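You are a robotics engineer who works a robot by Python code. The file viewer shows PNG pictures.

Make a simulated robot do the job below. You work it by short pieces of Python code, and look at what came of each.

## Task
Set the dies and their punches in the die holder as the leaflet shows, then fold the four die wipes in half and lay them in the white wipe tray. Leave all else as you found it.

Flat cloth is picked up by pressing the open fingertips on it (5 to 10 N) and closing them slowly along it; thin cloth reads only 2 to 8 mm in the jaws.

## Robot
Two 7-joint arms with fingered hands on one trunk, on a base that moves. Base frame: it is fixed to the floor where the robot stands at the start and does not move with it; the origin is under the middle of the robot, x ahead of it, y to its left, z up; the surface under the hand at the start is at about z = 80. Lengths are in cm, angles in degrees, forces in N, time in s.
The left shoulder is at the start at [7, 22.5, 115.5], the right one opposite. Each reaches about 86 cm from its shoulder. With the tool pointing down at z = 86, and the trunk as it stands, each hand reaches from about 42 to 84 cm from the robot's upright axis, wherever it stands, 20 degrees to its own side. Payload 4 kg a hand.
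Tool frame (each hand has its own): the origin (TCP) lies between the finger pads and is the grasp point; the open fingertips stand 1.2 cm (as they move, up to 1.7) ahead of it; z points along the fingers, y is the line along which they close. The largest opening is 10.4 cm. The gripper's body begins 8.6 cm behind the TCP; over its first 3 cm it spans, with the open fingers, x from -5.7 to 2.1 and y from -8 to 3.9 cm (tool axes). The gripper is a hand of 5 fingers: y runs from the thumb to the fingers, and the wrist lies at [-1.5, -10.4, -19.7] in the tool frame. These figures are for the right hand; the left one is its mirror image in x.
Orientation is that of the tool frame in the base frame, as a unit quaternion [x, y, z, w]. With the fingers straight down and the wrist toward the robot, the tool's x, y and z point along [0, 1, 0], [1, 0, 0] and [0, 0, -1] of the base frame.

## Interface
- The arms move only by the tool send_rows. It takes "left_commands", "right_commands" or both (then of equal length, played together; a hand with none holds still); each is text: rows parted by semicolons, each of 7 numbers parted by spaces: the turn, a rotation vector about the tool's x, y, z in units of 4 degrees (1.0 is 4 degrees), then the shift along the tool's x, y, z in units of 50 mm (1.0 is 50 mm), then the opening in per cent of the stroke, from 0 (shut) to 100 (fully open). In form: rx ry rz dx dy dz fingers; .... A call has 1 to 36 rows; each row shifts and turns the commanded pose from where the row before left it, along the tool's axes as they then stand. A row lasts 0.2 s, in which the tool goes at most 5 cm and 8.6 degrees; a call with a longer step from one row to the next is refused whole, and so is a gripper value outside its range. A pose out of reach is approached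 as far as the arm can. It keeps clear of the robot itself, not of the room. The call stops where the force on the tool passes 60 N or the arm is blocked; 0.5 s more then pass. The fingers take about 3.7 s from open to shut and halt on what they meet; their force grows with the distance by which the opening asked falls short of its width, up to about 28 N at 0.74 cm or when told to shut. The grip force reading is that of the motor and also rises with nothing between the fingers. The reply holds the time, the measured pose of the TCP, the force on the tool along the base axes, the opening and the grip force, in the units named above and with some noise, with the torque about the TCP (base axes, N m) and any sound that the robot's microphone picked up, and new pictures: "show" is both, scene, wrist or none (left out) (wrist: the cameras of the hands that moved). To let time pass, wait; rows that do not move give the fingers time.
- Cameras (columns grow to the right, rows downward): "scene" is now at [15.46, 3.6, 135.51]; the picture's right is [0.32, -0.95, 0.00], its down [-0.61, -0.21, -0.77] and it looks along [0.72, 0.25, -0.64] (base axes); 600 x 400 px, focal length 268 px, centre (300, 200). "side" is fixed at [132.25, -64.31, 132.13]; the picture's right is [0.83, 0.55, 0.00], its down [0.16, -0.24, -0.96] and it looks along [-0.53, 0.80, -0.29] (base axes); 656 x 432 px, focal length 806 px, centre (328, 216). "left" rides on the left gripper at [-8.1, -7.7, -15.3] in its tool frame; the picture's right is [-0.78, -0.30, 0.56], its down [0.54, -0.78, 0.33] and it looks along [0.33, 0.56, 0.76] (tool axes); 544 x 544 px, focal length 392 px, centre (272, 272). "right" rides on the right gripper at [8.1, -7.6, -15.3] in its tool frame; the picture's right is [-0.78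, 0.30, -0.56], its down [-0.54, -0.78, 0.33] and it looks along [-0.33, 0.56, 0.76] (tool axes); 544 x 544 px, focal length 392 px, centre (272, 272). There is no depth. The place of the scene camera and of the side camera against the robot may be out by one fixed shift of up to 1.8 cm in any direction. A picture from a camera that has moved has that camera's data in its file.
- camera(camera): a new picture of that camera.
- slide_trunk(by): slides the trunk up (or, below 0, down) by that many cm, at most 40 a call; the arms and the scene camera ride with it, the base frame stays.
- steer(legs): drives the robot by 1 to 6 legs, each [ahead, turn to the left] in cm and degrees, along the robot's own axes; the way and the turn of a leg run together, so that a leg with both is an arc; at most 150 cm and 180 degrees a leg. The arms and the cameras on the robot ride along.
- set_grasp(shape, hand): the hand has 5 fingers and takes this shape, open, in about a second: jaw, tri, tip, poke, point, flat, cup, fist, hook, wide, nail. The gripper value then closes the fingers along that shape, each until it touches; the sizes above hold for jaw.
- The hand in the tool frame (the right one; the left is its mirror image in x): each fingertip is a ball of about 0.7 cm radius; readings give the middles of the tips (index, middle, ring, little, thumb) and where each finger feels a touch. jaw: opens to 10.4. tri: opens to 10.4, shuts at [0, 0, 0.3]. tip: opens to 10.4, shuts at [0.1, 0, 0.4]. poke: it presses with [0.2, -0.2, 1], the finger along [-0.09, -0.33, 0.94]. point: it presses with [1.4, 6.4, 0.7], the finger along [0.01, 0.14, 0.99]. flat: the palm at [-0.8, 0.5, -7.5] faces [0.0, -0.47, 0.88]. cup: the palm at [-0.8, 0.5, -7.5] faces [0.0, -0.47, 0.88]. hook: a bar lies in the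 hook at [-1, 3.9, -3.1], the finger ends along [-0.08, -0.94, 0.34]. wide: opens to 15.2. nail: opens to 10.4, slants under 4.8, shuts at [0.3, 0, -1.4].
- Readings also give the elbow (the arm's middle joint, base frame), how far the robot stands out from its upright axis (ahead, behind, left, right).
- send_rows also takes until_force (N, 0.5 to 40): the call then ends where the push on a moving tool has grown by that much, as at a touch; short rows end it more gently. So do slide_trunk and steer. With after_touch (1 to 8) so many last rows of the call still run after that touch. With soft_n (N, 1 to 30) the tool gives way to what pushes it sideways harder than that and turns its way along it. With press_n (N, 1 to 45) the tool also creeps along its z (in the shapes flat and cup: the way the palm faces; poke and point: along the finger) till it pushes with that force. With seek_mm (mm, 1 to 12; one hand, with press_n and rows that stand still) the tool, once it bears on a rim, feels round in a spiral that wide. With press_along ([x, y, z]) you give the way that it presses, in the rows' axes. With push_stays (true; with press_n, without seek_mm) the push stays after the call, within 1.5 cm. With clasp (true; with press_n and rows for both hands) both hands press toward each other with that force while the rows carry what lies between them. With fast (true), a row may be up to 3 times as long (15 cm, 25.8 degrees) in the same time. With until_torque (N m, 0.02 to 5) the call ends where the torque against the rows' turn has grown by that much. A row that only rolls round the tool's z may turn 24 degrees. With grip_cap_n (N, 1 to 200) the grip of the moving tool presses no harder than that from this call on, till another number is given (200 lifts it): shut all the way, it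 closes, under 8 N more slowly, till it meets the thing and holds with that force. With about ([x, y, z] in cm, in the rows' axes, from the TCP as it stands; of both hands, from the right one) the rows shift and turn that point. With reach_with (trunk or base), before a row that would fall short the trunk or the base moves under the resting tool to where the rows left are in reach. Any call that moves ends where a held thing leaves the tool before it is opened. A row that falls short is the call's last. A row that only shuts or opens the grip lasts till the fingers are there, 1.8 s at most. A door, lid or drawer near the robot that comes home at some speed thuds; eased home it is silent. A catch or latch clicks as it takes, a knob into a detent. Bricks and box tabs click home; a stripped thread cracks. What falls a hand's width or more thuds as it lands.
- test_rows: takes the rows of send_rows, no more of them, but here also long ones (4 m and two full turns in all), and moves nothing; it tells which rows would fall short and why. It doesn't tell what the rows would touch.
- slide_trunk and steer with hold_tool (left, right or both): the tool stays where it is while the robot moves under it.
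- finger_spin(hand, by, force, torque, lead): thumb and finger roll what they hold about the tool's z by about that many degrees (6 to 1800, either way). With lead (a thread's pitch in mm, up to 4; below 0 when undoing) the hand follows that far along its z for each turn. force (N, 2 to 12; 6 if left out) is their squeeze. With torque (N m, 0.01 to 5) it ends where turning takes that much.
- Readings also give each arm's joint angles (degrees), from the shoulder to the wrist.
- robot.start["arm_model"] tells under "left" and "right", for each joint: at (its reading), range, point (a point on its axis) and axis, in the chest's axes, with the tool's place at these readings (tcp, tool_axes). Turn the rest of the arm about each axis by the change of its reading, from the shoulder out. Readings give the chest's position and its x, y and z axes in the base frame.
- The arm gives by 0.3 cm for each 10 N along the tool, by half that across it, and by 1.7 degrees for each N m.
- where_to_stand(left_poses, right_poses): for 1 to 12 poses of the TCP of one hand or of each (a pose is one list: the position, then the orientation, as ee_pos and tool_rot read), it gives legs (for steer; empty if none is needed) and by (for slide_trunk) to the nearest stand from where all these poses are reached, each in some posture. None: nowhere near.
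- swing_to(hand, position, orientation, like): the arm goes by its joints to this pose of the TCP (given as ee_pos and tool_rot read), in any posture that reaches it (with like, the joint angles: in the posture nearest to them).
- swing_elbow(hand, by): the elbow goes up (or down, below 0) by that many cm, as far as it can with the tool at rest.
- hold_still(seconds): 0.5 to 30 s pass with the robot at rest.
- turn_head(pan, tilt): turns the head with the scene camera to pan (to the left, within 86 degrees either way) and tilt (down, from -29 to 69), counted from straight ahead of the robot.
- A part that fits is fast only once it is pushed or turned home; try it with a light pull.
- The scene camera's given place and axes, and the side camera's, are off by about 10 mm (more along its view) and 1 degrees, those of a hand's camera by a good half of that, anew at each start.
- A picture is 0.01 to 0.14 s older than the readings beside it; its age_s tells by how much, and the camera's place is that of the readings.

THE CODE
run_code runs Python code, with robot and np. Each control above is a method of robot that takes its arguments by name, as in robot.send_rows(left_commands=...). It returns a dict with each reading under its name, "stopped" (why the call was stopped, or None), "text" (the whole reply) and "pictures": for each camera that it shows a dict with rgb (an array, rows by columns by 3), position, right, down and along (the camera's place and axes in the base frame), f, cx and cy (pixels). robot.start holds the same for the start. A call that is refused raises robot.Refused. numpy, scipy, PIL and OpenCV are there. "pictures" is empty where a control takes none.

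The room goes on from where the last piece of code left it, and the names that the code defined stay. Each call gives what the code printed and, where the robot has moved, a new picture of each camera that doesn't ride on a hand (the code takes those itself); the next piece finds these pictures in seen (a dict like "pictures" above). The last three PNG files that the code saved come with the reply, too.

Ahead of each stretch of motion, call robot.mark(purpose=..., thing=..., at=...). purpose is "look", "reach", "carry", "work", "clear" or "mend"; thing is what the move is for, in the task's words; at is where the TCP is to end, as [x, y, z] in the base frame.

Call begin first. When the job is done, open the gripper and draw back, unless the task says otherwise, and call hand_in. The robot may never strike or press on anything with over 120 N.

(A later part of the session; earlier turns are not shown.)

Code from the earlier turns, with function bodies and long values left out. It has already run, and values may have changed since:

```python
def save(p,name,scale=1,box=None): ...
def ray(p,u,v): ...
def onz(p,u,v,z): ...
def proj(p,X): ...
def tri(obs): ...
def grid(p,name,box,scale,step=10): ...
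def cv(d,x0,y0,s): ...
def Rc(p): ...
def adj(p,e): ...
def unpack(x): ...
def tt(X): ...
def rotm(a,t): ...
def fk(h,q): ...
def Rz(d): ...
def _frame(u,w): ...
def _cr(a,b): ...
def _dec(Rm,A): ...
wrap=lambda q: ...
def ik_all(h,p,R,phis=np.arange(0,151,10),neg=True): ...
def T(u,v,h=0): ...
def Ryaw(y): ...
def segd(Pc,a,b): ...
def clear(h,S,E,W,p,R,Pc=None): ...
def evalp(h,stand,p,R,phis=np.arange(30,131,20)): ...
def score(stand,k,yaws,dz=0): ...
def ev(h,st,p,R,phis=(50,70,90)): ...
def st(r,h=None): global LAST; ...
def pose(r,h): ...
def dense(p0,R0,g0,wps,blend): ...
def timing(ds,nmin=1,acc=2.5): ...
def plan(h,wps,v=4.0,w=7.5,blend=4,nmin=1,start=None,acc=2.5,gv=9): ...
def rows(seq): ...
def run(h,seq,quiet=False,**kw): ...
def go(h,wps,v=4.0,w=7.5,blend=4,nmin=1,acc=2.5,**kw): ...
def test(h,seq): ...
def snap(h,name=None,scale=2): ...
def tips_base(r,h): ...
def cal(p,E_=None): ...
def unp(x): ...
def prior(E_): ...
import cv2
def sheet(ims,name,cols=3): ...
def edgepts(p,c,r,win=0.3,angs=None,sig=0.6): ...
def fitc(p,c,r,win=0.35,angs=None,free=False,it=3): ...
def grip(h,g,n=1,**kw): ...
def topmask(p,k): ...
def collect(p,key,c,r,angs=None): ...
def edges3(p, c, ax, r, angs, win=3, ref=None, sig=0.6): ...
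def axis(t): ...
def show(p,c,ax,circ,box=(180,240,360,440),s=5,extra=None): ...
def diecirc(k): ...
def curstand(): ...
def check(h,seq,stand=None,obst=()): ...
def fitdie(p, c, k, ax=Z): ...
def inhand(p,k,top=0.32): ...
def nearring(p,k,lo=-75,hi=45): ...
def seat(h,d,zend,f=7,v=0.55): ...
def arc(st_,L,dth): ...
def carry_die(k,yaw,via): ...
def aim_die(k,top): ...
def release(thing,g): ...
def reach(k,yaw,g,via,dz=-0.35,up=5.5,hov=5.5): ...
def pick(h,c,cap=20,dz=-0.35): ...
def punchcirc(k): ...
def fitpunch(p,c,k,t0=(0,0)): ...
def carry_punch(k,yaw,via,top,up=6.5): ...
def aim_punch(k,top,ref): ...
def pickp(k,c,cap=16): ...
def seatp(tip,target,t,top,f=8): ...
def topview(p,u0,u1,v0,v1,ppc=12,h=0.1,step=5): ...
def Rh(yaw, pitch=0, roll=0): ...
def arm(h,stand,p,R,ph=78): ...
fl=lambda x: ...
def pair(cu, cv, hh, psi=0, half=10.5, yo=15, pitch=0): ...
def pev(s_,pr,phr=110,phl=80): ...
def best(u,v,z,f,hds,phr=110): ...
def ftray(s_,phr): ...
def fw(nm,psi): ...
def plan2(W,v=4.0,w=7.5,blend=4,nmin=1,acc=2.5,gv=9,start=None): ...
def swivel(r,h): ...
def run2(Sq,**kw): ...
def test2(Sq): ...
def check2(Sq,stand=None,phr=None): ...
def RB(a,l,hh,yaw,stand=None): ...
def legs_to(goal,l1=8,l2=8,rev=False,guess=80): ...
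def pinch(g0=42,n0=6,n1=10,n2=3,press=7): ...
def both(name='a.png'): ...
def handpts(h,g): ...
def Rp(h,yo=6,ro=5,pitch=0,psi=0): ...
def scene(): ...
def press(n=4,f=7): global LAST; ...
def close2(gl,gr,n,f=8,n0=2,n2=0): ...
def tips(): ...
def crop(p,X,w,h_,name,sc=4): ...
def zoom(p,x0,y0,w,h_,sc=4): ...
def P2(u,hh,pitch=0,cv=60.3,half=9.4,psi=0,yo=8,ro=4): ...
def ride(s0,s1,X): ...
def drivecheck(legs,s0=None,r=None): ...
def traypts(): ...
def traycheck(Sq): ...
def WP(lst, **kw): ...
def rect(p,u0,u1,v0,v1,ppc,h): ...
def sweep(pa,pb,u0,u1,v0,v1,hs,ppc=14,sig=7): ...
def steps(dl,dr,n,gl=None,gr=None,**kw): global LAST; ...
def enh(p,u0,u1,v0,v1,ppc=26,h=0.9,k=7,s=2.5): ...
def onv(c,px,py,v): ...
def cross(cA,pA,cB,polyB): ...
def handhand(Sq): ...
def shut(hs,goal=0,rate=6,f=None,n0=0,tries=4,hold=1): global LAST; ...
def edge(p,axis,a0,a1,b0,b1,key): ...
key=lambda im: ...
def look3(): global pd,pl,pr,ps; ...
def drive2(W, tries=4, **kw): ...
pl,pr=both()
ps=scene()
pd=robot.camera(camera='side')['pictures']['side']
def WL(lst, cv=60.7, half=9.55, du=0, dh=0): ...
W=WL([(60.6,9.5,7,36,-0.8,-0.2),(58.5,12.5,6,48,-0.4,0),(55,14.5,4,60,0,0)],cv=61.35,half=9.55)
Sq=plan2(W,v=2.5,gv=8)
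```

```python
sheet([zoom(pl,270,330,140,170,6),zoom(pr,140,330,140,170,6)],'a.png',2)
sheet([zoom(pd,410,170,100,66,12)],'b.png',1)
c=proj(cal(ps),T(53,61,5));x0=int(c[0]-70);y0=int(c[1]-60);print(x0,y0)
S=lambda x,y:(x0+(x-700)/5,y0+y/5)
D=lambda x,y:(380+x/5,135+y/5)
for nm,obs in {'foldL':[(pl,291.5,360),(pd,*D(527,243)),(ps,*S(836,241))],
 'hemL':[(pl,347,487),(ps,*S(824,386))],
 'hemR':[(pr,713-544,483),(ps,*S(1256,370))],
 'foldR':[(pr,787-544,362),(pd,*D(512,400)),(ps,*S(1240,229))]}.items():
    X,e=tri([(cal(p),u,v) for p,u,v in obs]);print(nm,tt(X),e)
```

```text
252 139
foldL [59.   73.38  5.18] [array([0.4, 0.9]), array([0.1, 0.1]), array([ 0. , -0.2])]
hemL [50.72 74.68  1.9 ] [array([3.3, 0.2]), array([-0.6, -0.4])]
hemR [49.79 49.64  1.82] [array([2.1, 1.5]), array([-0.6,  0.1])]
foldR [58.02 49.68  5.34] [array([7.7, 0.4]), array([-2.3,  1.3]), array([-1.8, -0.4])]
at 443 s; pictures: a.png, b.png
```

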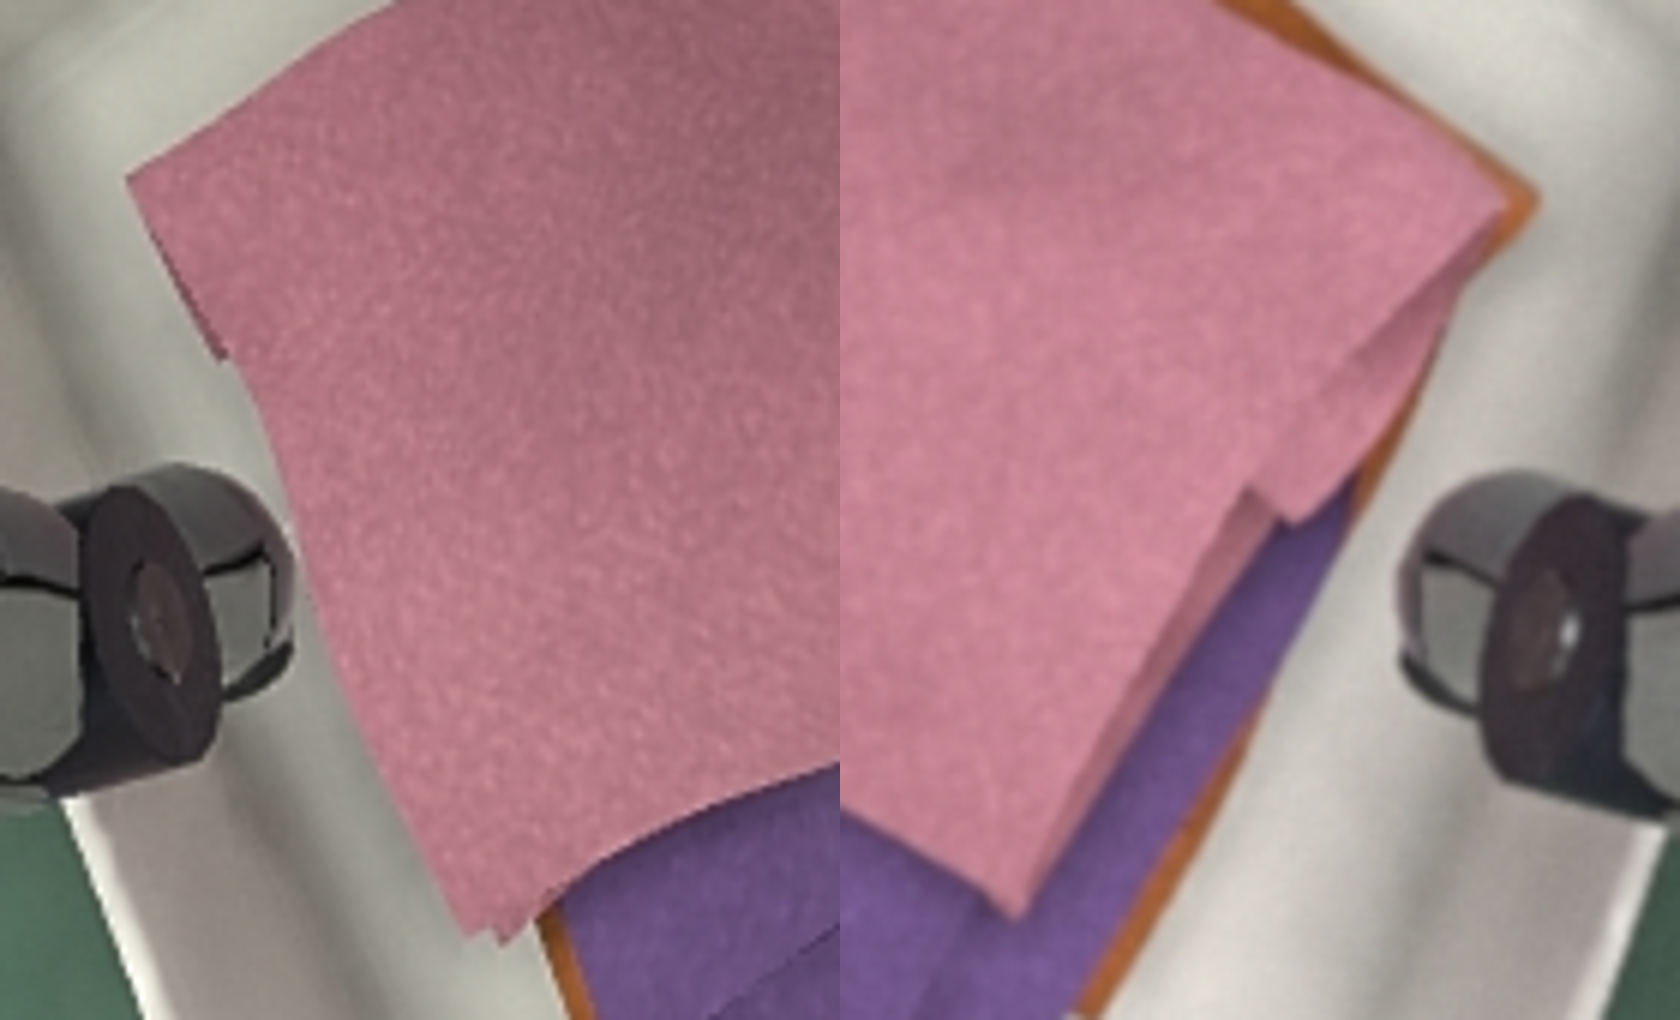

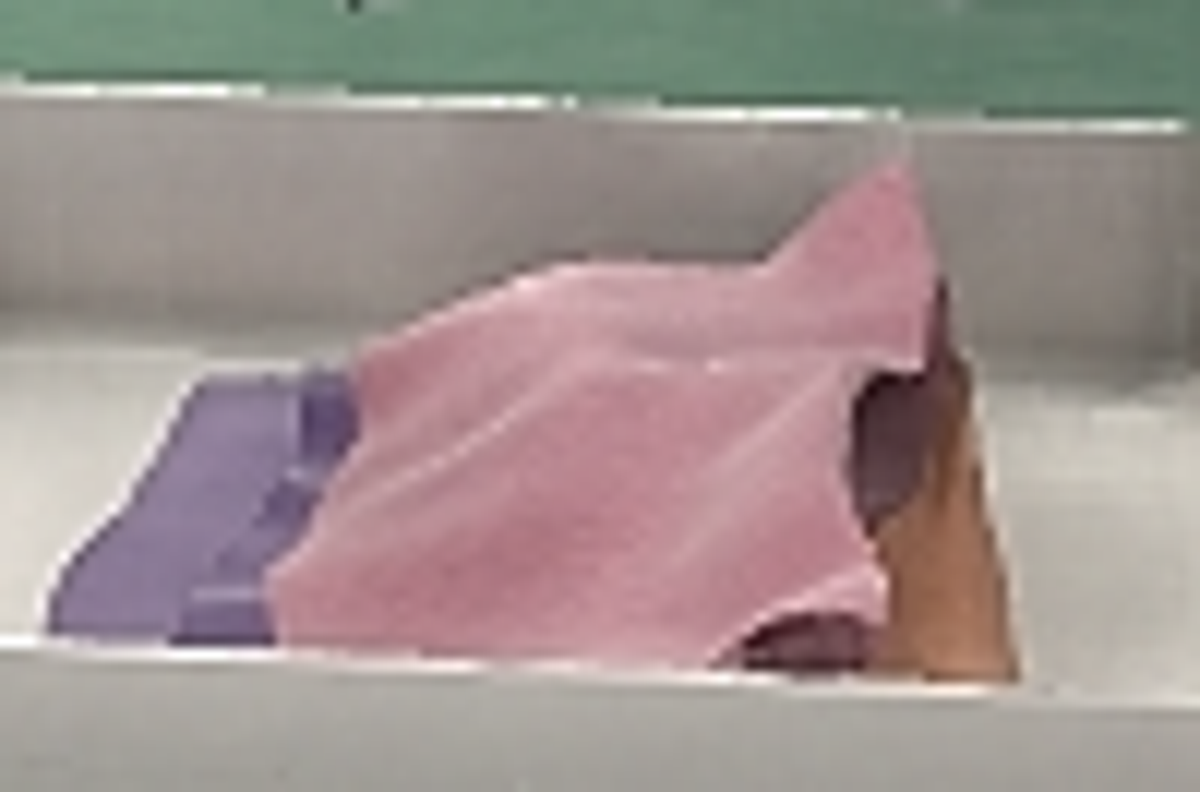

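```python
def pinkmask(p):
    a=cv2.GaussianBlur(p['rgb'],(0,0),0.7).astype(float);R_,G_,B_=a[...,0],a[...,1],a[...,2]
    return ((R_-G_)>28)&((B_-G_)>-8)&((R_-B_)>18)
def faredge(p,v,hh,u0=52,u1=66):
    q=cal(p);m=pinkmask(p).astype(np.float32);us=np.arange(u0,u1,0.05)
    X=np.array([T(u,v,hh) for u in us]);uv=proj(q,X)-0.5
    ok=(uv[:,0]>1)&(uv[:,0]<m.shape[1]-2)&(uv[:,1]>1)&(uv[:,1]<m.shape[0]-2)
    s=cv2.remap(m,uv[:,0].astype(np.float32)[None],uv[:,1].astype(np.float32)[None],cv2.INTER_LINEAR)[0]
    i=np.where((s>0.5)&ok)[0]
    if len(i)==0 or i[-1]+1>=len(us) or not ok[i[-1]+1]: return np.nan
    return us[i[-1]]
for v in [73,72,71,70,68,66,63,60,57,54,52,51,50]:
    o=[]
    for hh in (3,4,5,6): o.append([round(float(faredge(p,v,hh)),1) for p in (pl,pr,ps)])
    print(v,o)
for p in (pl,pr,ps,pd): print(tt(cal(p)['position']))
```

```text
73 [[60.3, nan, 61.0], [59.7, nan, 60.1], [59.1, nan, 59.1], [58.6, nan, 58.1]]
72 [[60.3, nan, 61.0], [59.7, nan, 60.0], [59.1, nan, 59.0], [58.5, nan, 58.0]]
71 [[60.2, nan, 60.9], [59.7, nan, 59.9], [59.1, nan, 58.9], [58.5, nan, 58.0]]
70 [[60.1, 59.7, 60.8], [59.6, 59.3, 59.8], [59.1, nan, 58.8], [58.5, nan, 57.8]]
68 [[59.7, 59.4, 59.8], [59.2, 58.8, 58.8], [58.6, 58.4, 57.9], [58.1, 57.9, 56.9]]
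66 [[59.5, 59.3, 59.6], [59.0, 58.8, 58.7], [58.4, 58.2, 57.7], [57.9, 57.6, 56.7]]
63 [[59.5, 59.4, 59.8], [59.0, 58.8, 58.9], [58.5, 58.3, 58.1], [57.9, 57.7, 57.3]]
60 [[59.4, 59.1, 60.4], [58.8, 58.5, 59.5], [58.2, 58.0, 58.5], [57.7, 57.5, 57.5]]
57 [[59.2, 58.9, 60.2], [58.6, 58.4, 59.2], [58.1, 57.8, 58.2], [57.6, 57.3, 57.2]]
54 [[59.2, 59.0, 60.0], [58.7, 58.5, 59.0], [58.2, 57.9, 58.0], [nan, 57.4, 57.0]]
52 [[nan, 59.3, 59.8], [nan, 58.7, 58.8], [nan, 58.2, 58.2], [nan, 57.7, 57.3]]
51 [[nan, 59.4, 60.2], [nan, 58.9, 59.2], [nan, 58.4, 58.2], [nan, 57.8, 57.6]]
50 [[nan, 59.5, 60.4], [nan, 58.9, 59.5], [nan, 58.3, 58.5], [nan, 57.6, 57.4]]
[45.07 64.87 29.7 ]
[44.93 57.92 28.84]
[ 2.75 71.34 62.61]
[ 56.75 -88.27  46.92]
at 443 s; pictures: none, as the robot has not moved
```

```python
W1=WL([(58.0,9.5,-3,44,-0.6,0),(58.5,4.75,-8,36,-0.7,-0.1)],cv=61.35,half=9.55)
Sq=plan2(W1,v=2.5,gv=8)
traycheck(Sq);check2(Sq);test2(Sq)
for h in Sq:
    p,R,g=Sq[h][-1];H=handpts(h,g);X=H[:,:3]@R.T+p;Y=np.array([tt(x) for x in X]);lo=Y[:,2]-H[:,3]
    print(h,[(Y[i].round(1).tolist(),round(H[i,3],1)) for i in np.argsort(lo)[:10]])
```

```text
left tray clear (1.1, 7)
right tray clear (1.7, 7)
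left phi 68 reach max 62.5 margin 25 arm clear 13.6 hand clear (22.8, 0)
right phi 116 reach max 62.3 margin 26 arm clear 7.4 hand clear (22.6, 0)
hand-hand 1.1 rows 7
every row is in reach
left [([61.1, 71.6, 4.0], np.float64(0.8)), ([61.4, 73.3, 4.2], np.float64(0.8)), ([60.9, 69.9, 4.2], np.float64(0.8)), ([55.9, 71.2, 4.8], np.float64(0.9)), ([61.8, 74.9, 5.5], np.float64(0.8)), ([62.1, 71.8, 6.7], np.float64(1.0)), ([61.8, 69.4, 6.9], np.float64(1.0)), ([63.6, 71.8, 9.0], np.float64(1.2)), ([63.2, 69.5, 9.2], np.float64(1.2)), ([56.2, 71.7, 10.1], np.float64(1.6))]
right [([60.4, 51.1, 3.9], np.float64(0.8)), ([60.7, 49.4, 4.1], np.float64(0.8)), ([60.2, 52.8, 4.1], np.float64(0.8)), ([55.2, 51.5, 4.7], np.float64(0.9)), ([61.1, 47.8, 5.4], np.float64(0.8)), ([61.4, 50.9, 6.6], np.float64(1.0)), ([61.1, 53.3, 6.8], np.float64(1.0)), ([62.9, 50.9, 8.9], np.float64(1.2)), ([62.5, 53.2, 9.1], np.float64(1.2)), ([55.5, 51.0, 10.0], np.float64(1.6))]
at 443 s; pictures: scene, side
```

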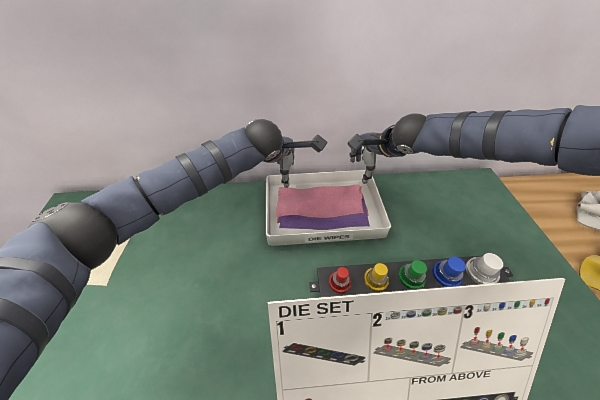

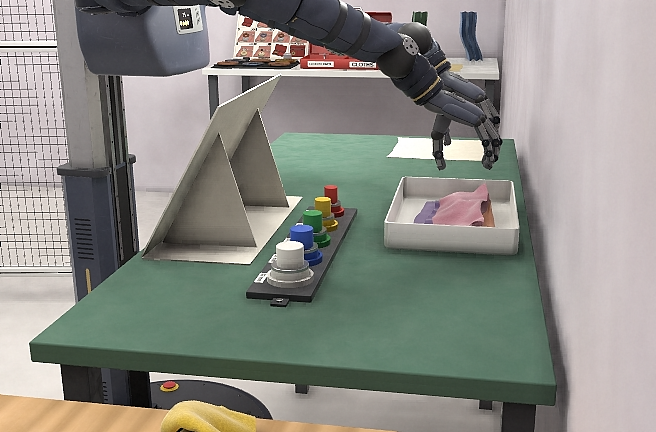

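```python
robot.mark(purpose='mend',thing='pink die wipe',at=T(58.1,61.35,4.7).round(1).tolist())
W1=WL([(58.0,9.5,-3,44,-0.6,0),(58.5,4.65,-8,36,-0.7,-0.1)],cv=61.35,half=9.55)
Sq=plan2(W1,v=2.2,gv=5.5)
r=run2(Sq)
HT=4
look3();tips()
```

```text
t 445.2 stop None base [5.66, 57.1, 18.0] chest [5.25, 56.98, 130.19]
  left [72.49, 83.47, 89.67] T [58.46 70.83  4.58] [0.61, 0.789, -0.077, -0.002] F [0.0, -1.9, 1.3] w 3.86 g 0.0 
    q [64.8, 1.6, -68.1, 33.3, 48.1, -51.2, 32.3] elbT [24.97 90.82 31.71]
  right [79.11, 65.64, 89.65] T [57.74 51.82  4.56] [0.496, 0.865, -0.034, -0.071] F [1.4, -0.4, -1.2] w 3.7 g 0.0 
    q [76.4, 13.6, -107.4, 34.9, 98.9, -37.4, 11.3] elbT [22.34 40.92 36.91]
    left rows 8 err [-0.02 -0.08 -0.07] [-0.1  -0.28 -0.21] swivel,clear (63, 13.2)
    right rows 8 err [-0.07 -0.01  0.01] [0.04 0.09 0.08] swivel,clear (106, 6.2)
pic 189
pic 190
left [array([60.89, 69.87,  3.93]), array([61.15, 71.48,  3.82]), array([61.41, 73.22,  3.9 ]), array([62.05, 74.82,  5.11]), array([55.9 , 71.17,  4.6 ])]
right [array([60.04, 52.77,  3.94]), array([60.38, 51.12,  3.74]), array([60.75, 49.45,  3.95]), array([61.34, 47.92,  4.99]), array([55.14, 51.46,  4.54])]
at 445 s; pictures: scene, side, a.png, b.png, c.png
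```

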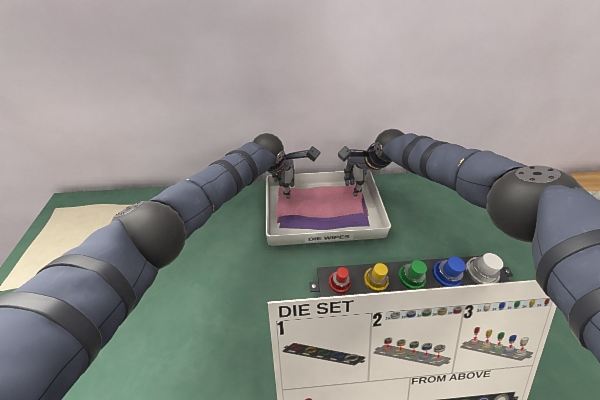

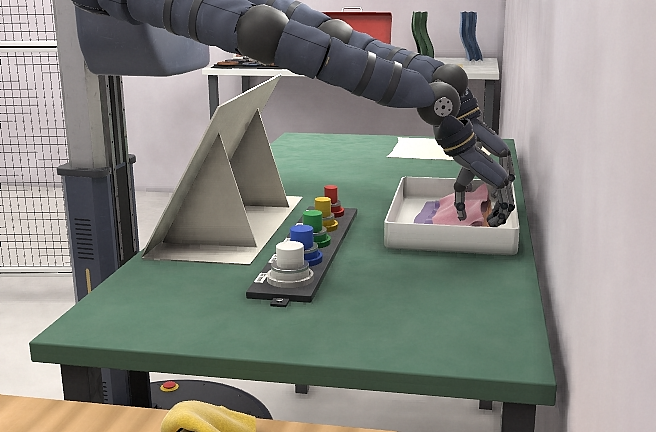

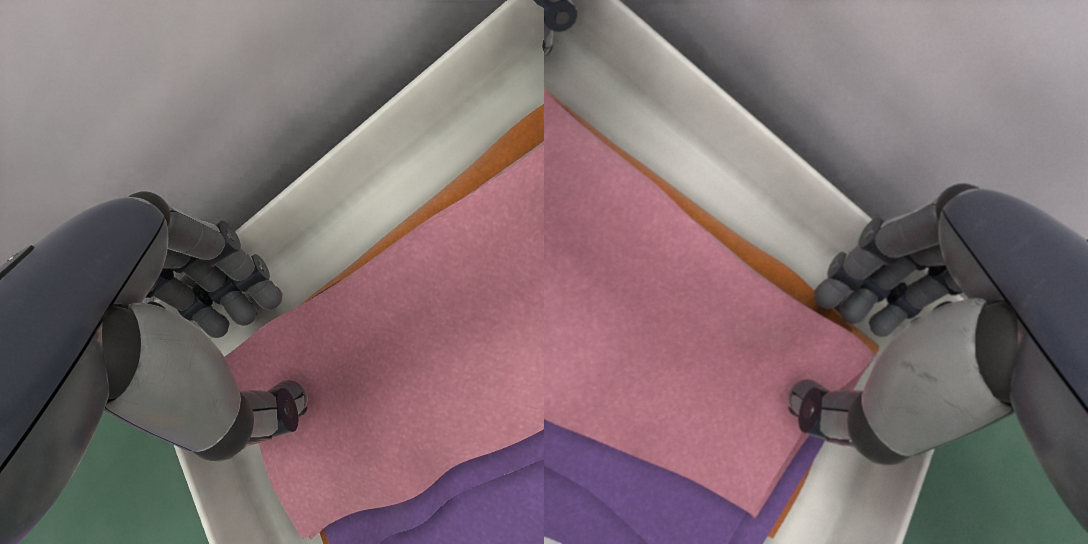

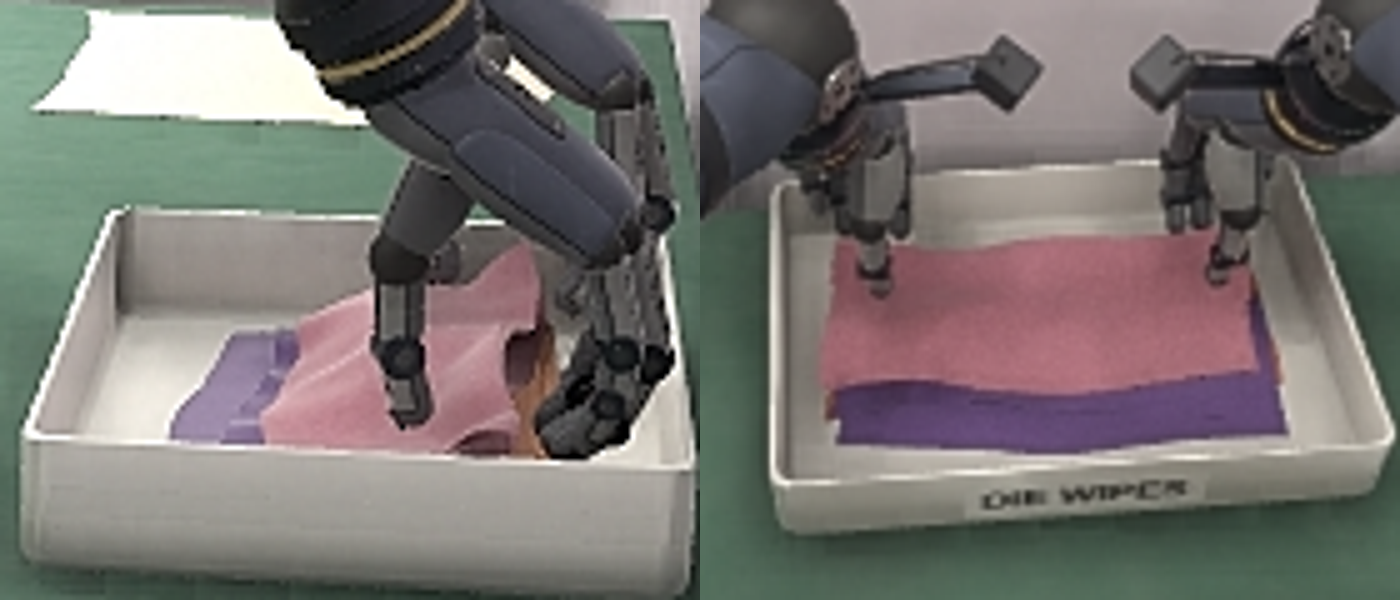

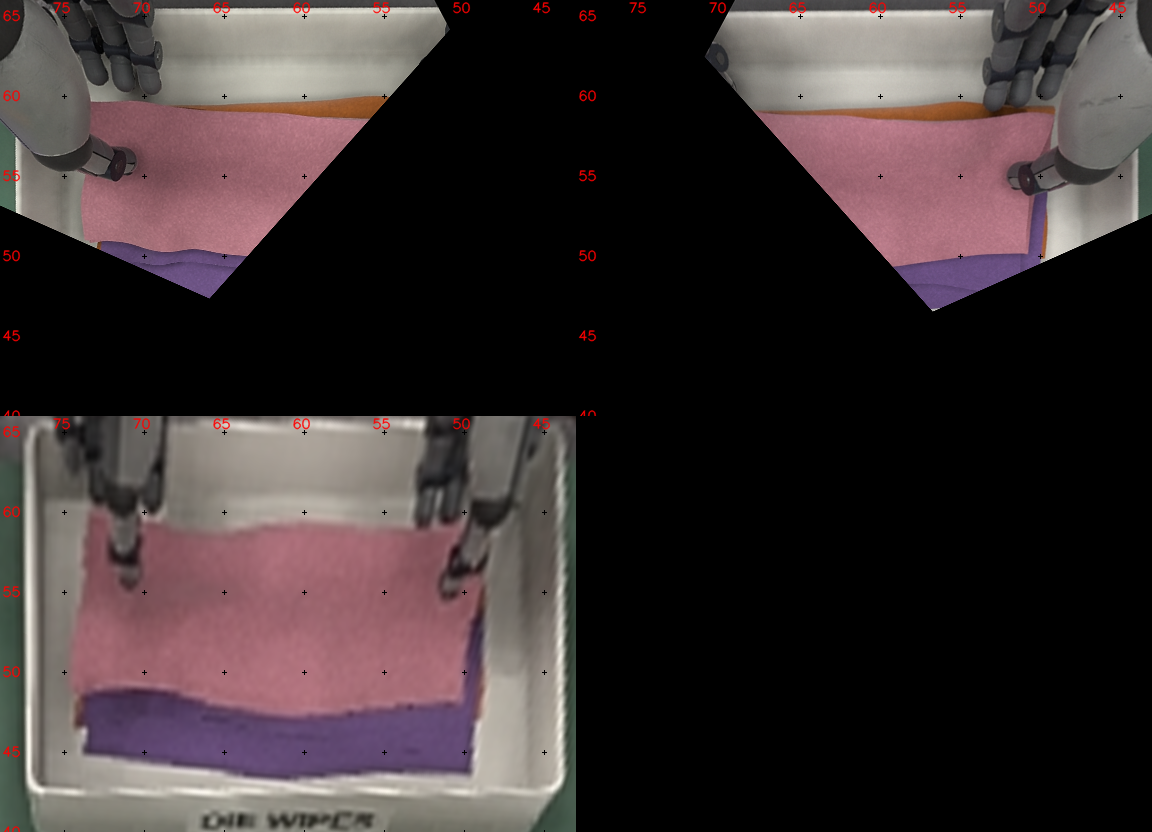

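```python
robot.mark(purpose='mend',thing='pink die wipe',at=T(56.4,61.35,5.2).round(1).tolist())
W2=WL([(57.75,4.35,-8,22,-0.7,-0.15),(57.15,4.6,-4,10,-0.7,-0.15),(56.8,5.15,0,0,-0.7,-0.1)],cv=61.35,half=9.55)
Sq=plan2(W2,v=1.0,gv=4.5,blend=1);traycheck(Sq)
r=drive2(W2,v=1.0,gv=4.5,blend=1)
look3()
```

```text
left tray clear (1.1, 0)
right tray clear (1.7, 0)
t 448.0 stop None base [5.66, 57.1, 18.0] chest [5.24, 56.97, 130.27]
  left [70.93, 82.89, 90.32] T [56.79 70.89  5.23] [0.611, 0.791, -0.018, 0.028] F [0.7, -1.5, 0.8] w 0.15 g 22.5 
    q [61.5, 10.4, -73.4, 54.0, 36.2, -52.0, 49.5] elbT [24.25 95.88 30.01]
  right [77.68, 64.96, 90.15] T [56.16 51.74  5.06] [0.497, 0.867, 0.021, -0.025] F [2.3, -0.3, -2.1] w 0.21 g 28.3 
    q [83.4, 20.9, -122.3, 56.2, 80.9, -23.3, 41.2] elbT [21.66 36.65 40.51]
    left rows 11 err [-0.01 -0.    0.08] [0.1  0.26 0.09] swivel,clear (68, 16.0)
    right rows 11 err [ 0.07 -0.04  0.01] [-0.19 -0.23 -0.19] swivel,clear (119, 9.3)
pic 191
pic 192
at 448 s; pictures: scene, side, a.png, b.png, c.png
```

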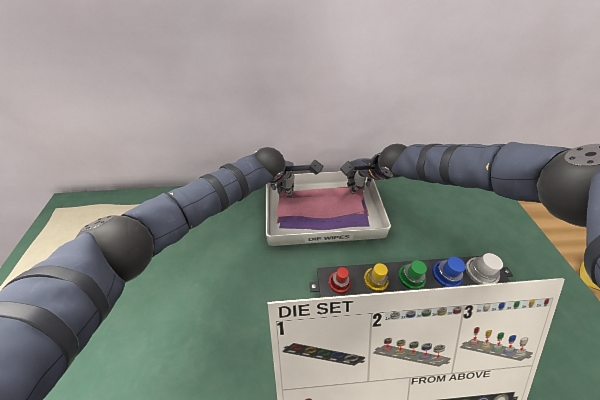

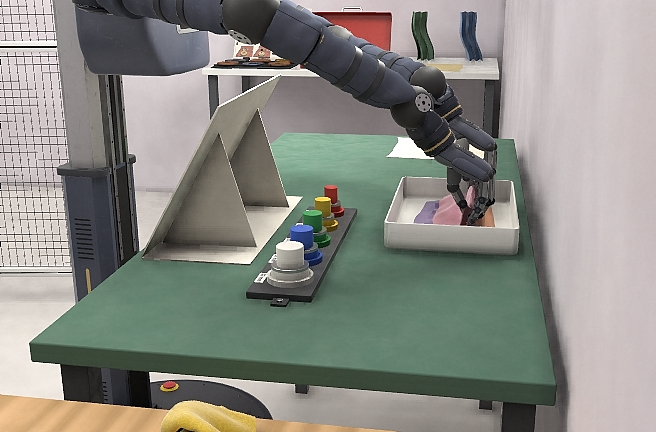

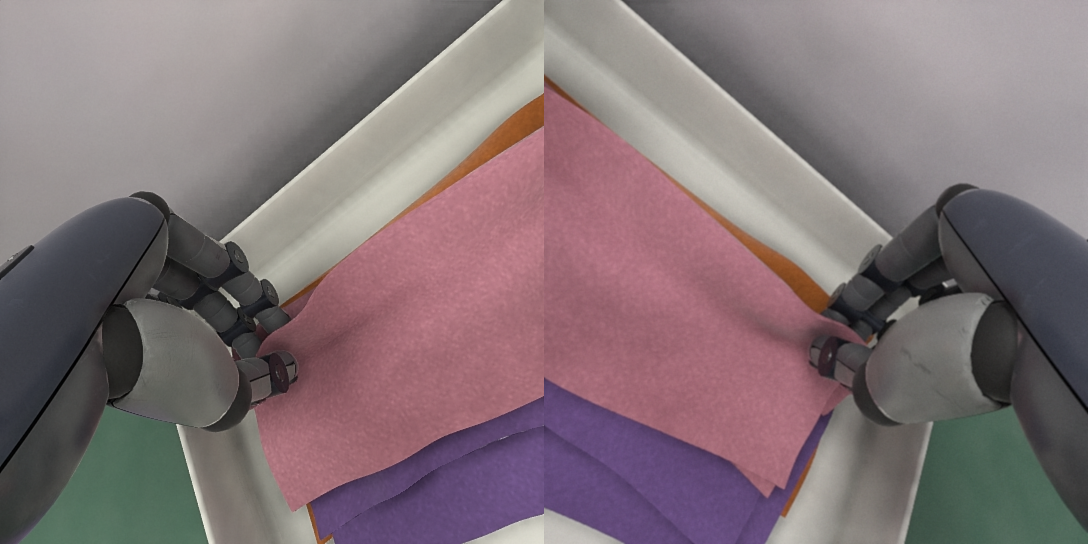

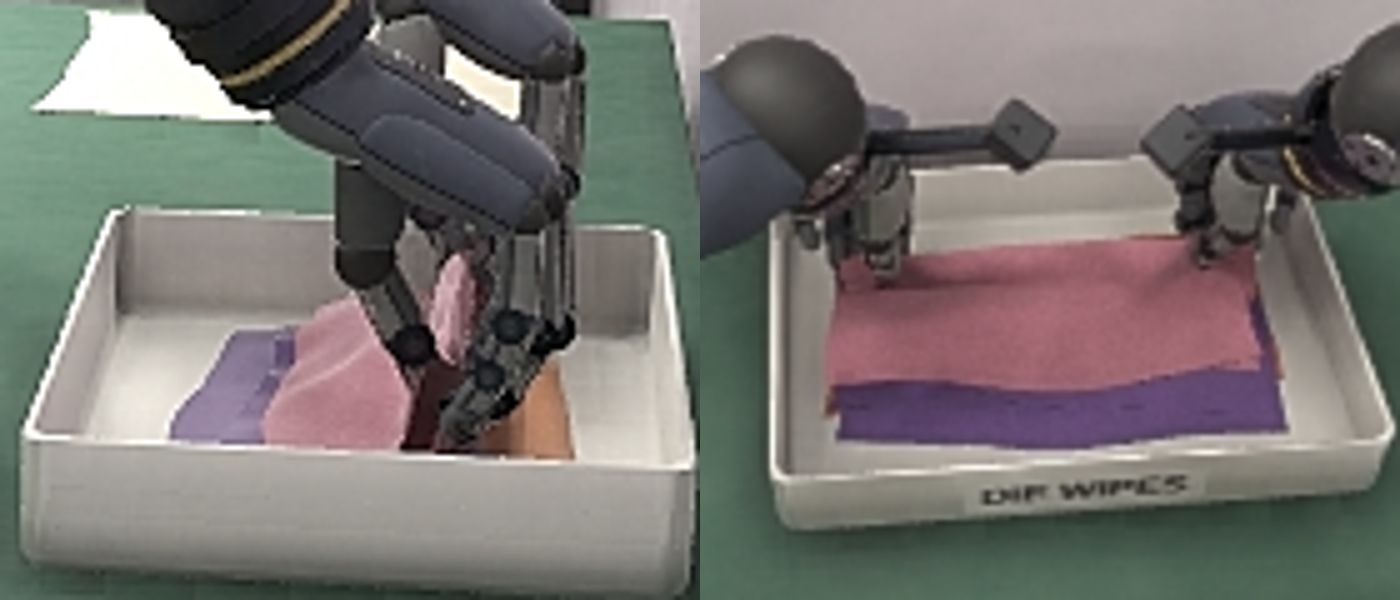

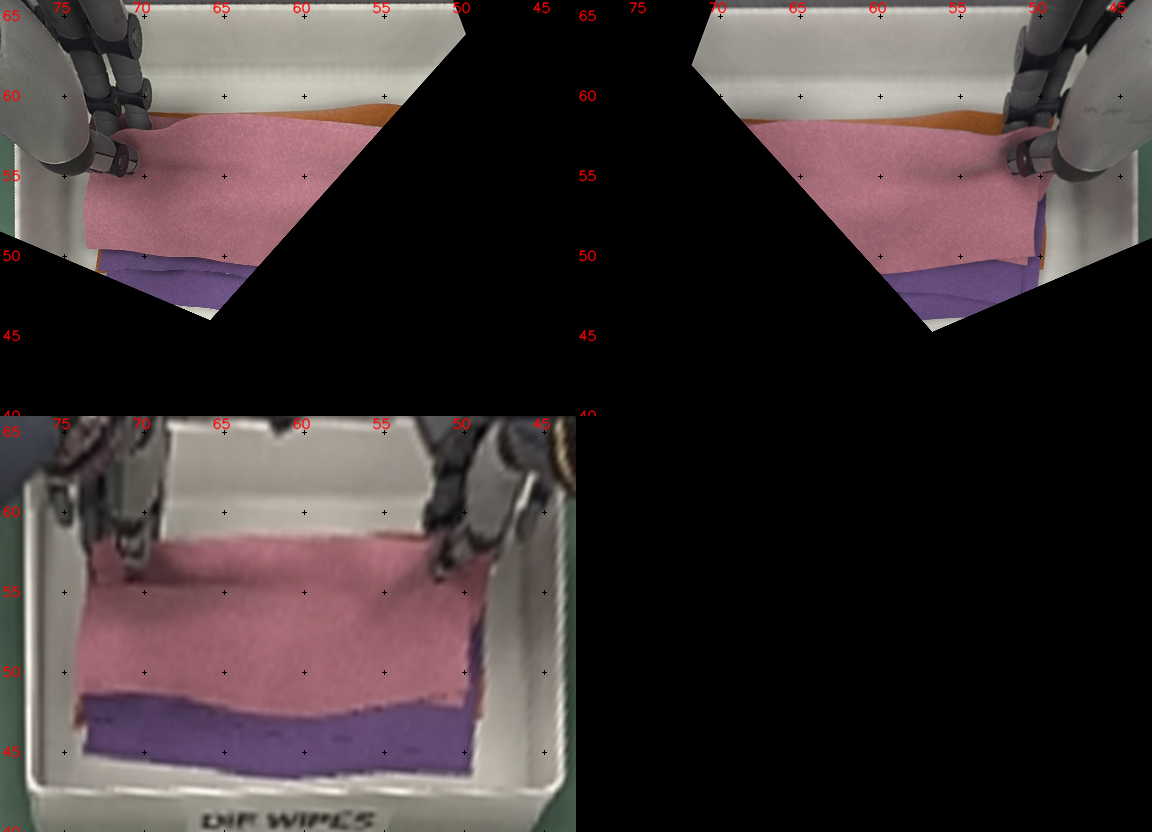

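```python
robot.mark(purpose='mend',thing='pink die wipe',at=T(56.7,61.35,8.5).round(1).tolist())
W3=WL([(57.0,7.0,6,0,-0.7,-0.1),(57.0,8.6,12,0,-0.7,-0.1)],cv=61.35,half=9.55)
r=drive2(W3,v=1.0,blend=1)
HT=3
look3()
sheet([zoom(pd,420,160,100,76,12)],'b.png',1)
```

```text
t 450.2 stop None base [5.66, 57.1, 18.0] chest [5.27, 56.98, 130.16]
  left [71.12, 82.99, 93.65] T [57.01 70.91  8.56] [0.61, 0.785, 0.071, 0.081] F [1.5, -1.4, 0.2] w 0.0 g 28.1 
    q [59.5, 15.8, -73.9, 68.0, 19.8, -52.7, 62.0] elbT [23.4  99.05 29.21]
  right [77.8, 65.12, 93.63] T [56.33 51.85  8.54] [0.491, 0.865, 0.102, 0.033] F [1.1, 0.4, -3.7] w 0.02 g 27.7 
    q [82.1, 29.2, -113.7, 70.3, 39.8, -25.3, 71.6] elbT [19.58 32.43 40.21]
    left rows 6 err [-0.    0.02 -0.04] [-0.18  0.26  0.17] swivel,clear (68, 16.0)
    right rows 6 err [0.01 0.05 0.04] [ 0.01  0.46 -0.08] swivel,clear (110, 8.3)
pic 193
pic 194
at 451 s; pictures: scene, side, a.png, c.png, b.png
```

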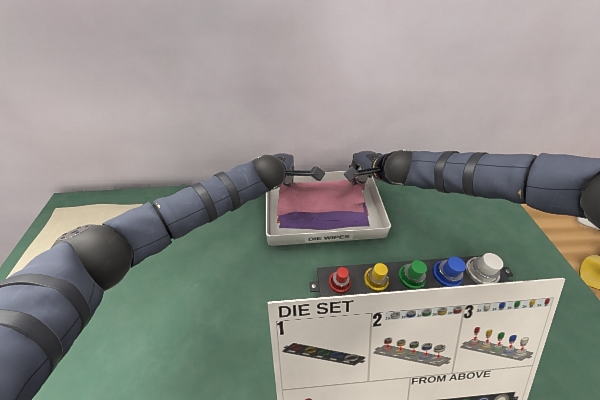

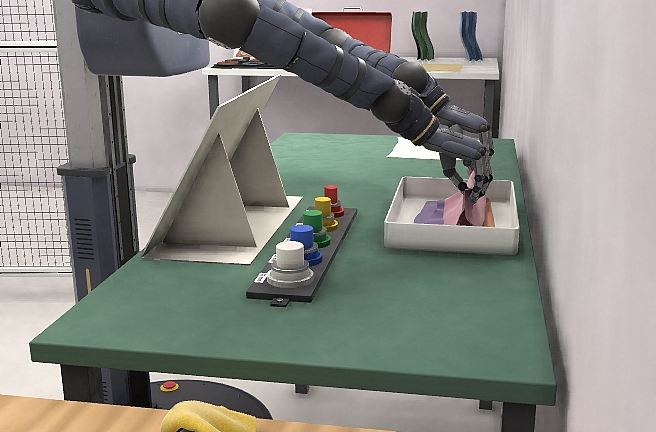

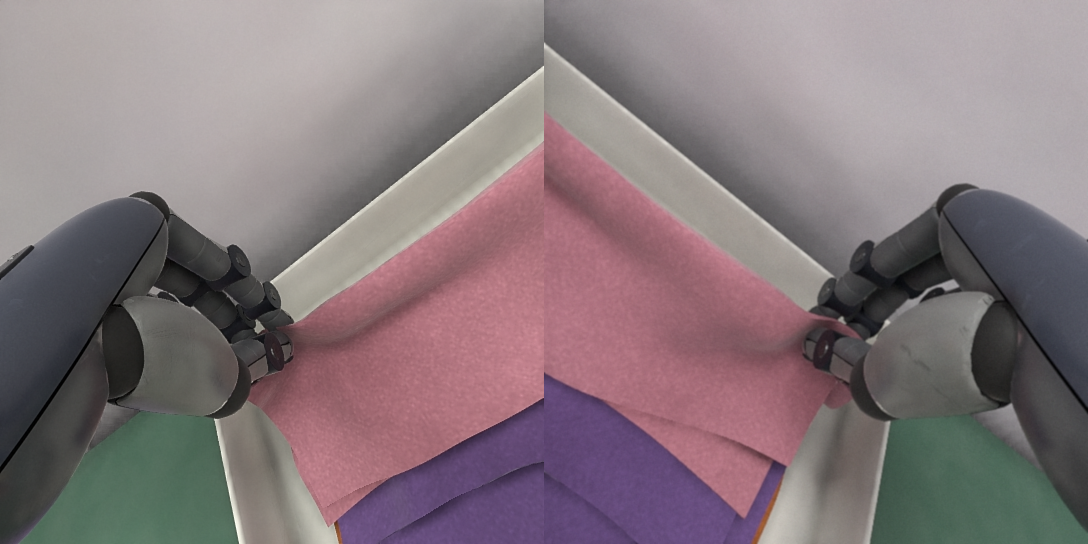

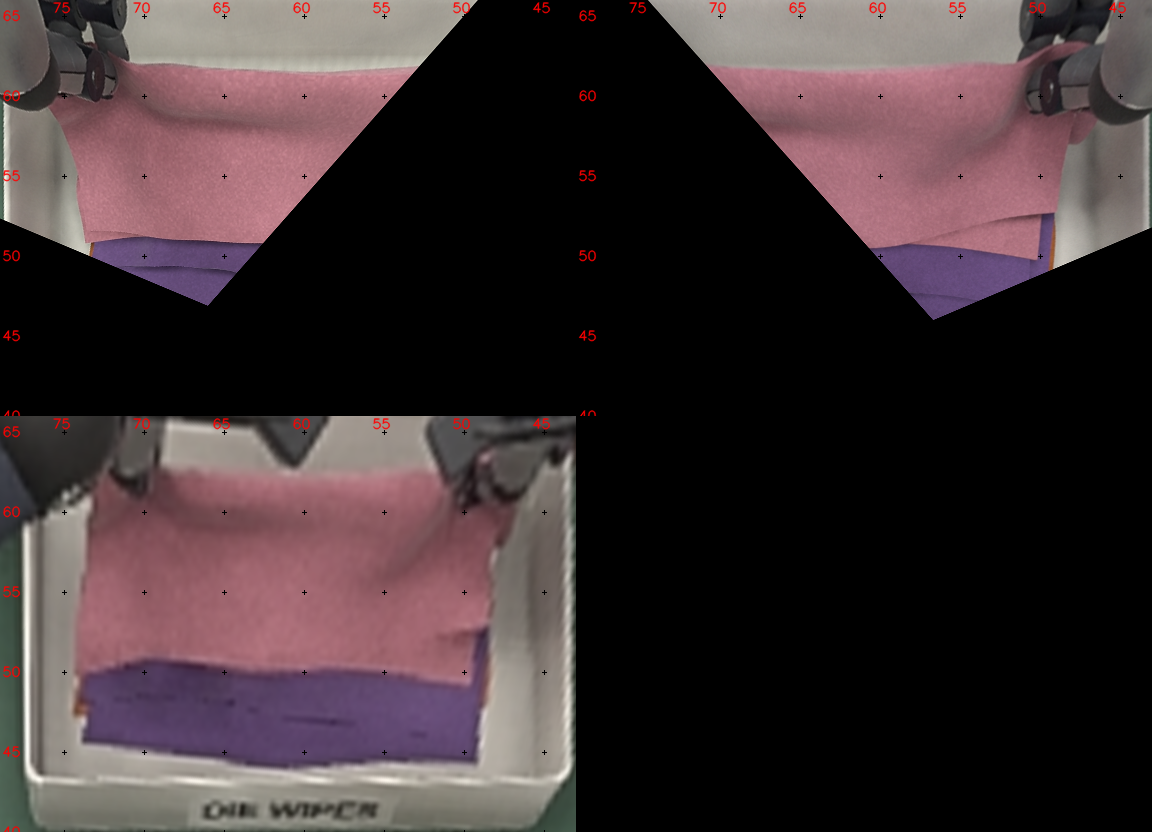

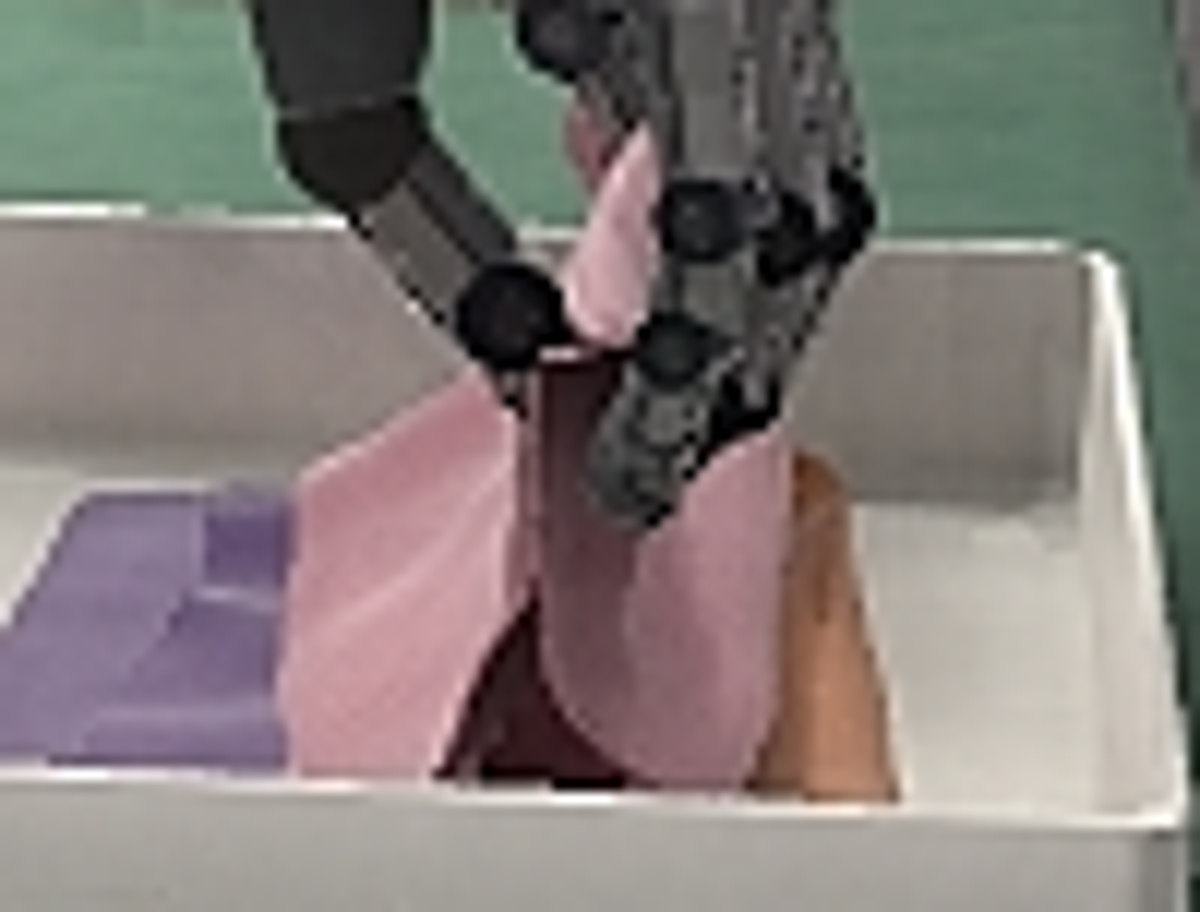

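```python
robot.mark(purpose='mend',thing='pink die wipe',at=T(58.7,61.35,7.4).round(1).tolist())
W3=WL([(59.1,7.6,14,0,-0.8,-0.5)],cv=61.35,half=9.55)
r=drive2(W3,v=1.2,blend=1)
look3()
sheet([zoom(pd,420,160,100,76,12)],'b.png',1)
```

```text
t 452.1 stop None base [5.66, 57.1, 18.0] chest [5.27, 56.97, 130.28]
  left [73.12, 83.67, 92.77] T [59.11 70.77  7.68] [0.612, 0.781, 0.088, 0.091] F [-0.4, -1.3, 0.8] w 0.0 g 28.1 
    q [60.0, 13.4, -75.2, 61.1, 18.0, -47.0, 62.5] elbT [23.68 97.63 29.41]
  right [79.64, 65.78, 92.17] T [58.28 51.75  7.08] [0.487, 0.864, 0.119, 0.048] F [2.5, -0.2, -0.9] w 0.02 g 28.0 
    q [78.0, 26.5, -111.2, 63.3, 34.8, -22.0, 72.7] elbT [19.88 33.93 38.21]
    left rows 5 err [ 0.06 -0.1   0.08] [-0.06  0.   -0.22] swivel,clear (69, 16.0)
    right rows 5 err [ 0.   -0.06 -0.02] [ 0.08 -0.18  0.15] swivel,clear (108, 6.8)
pic 195
pic 196
at 452 s; pictures: scene, side, a.png, c.png, b.png
```

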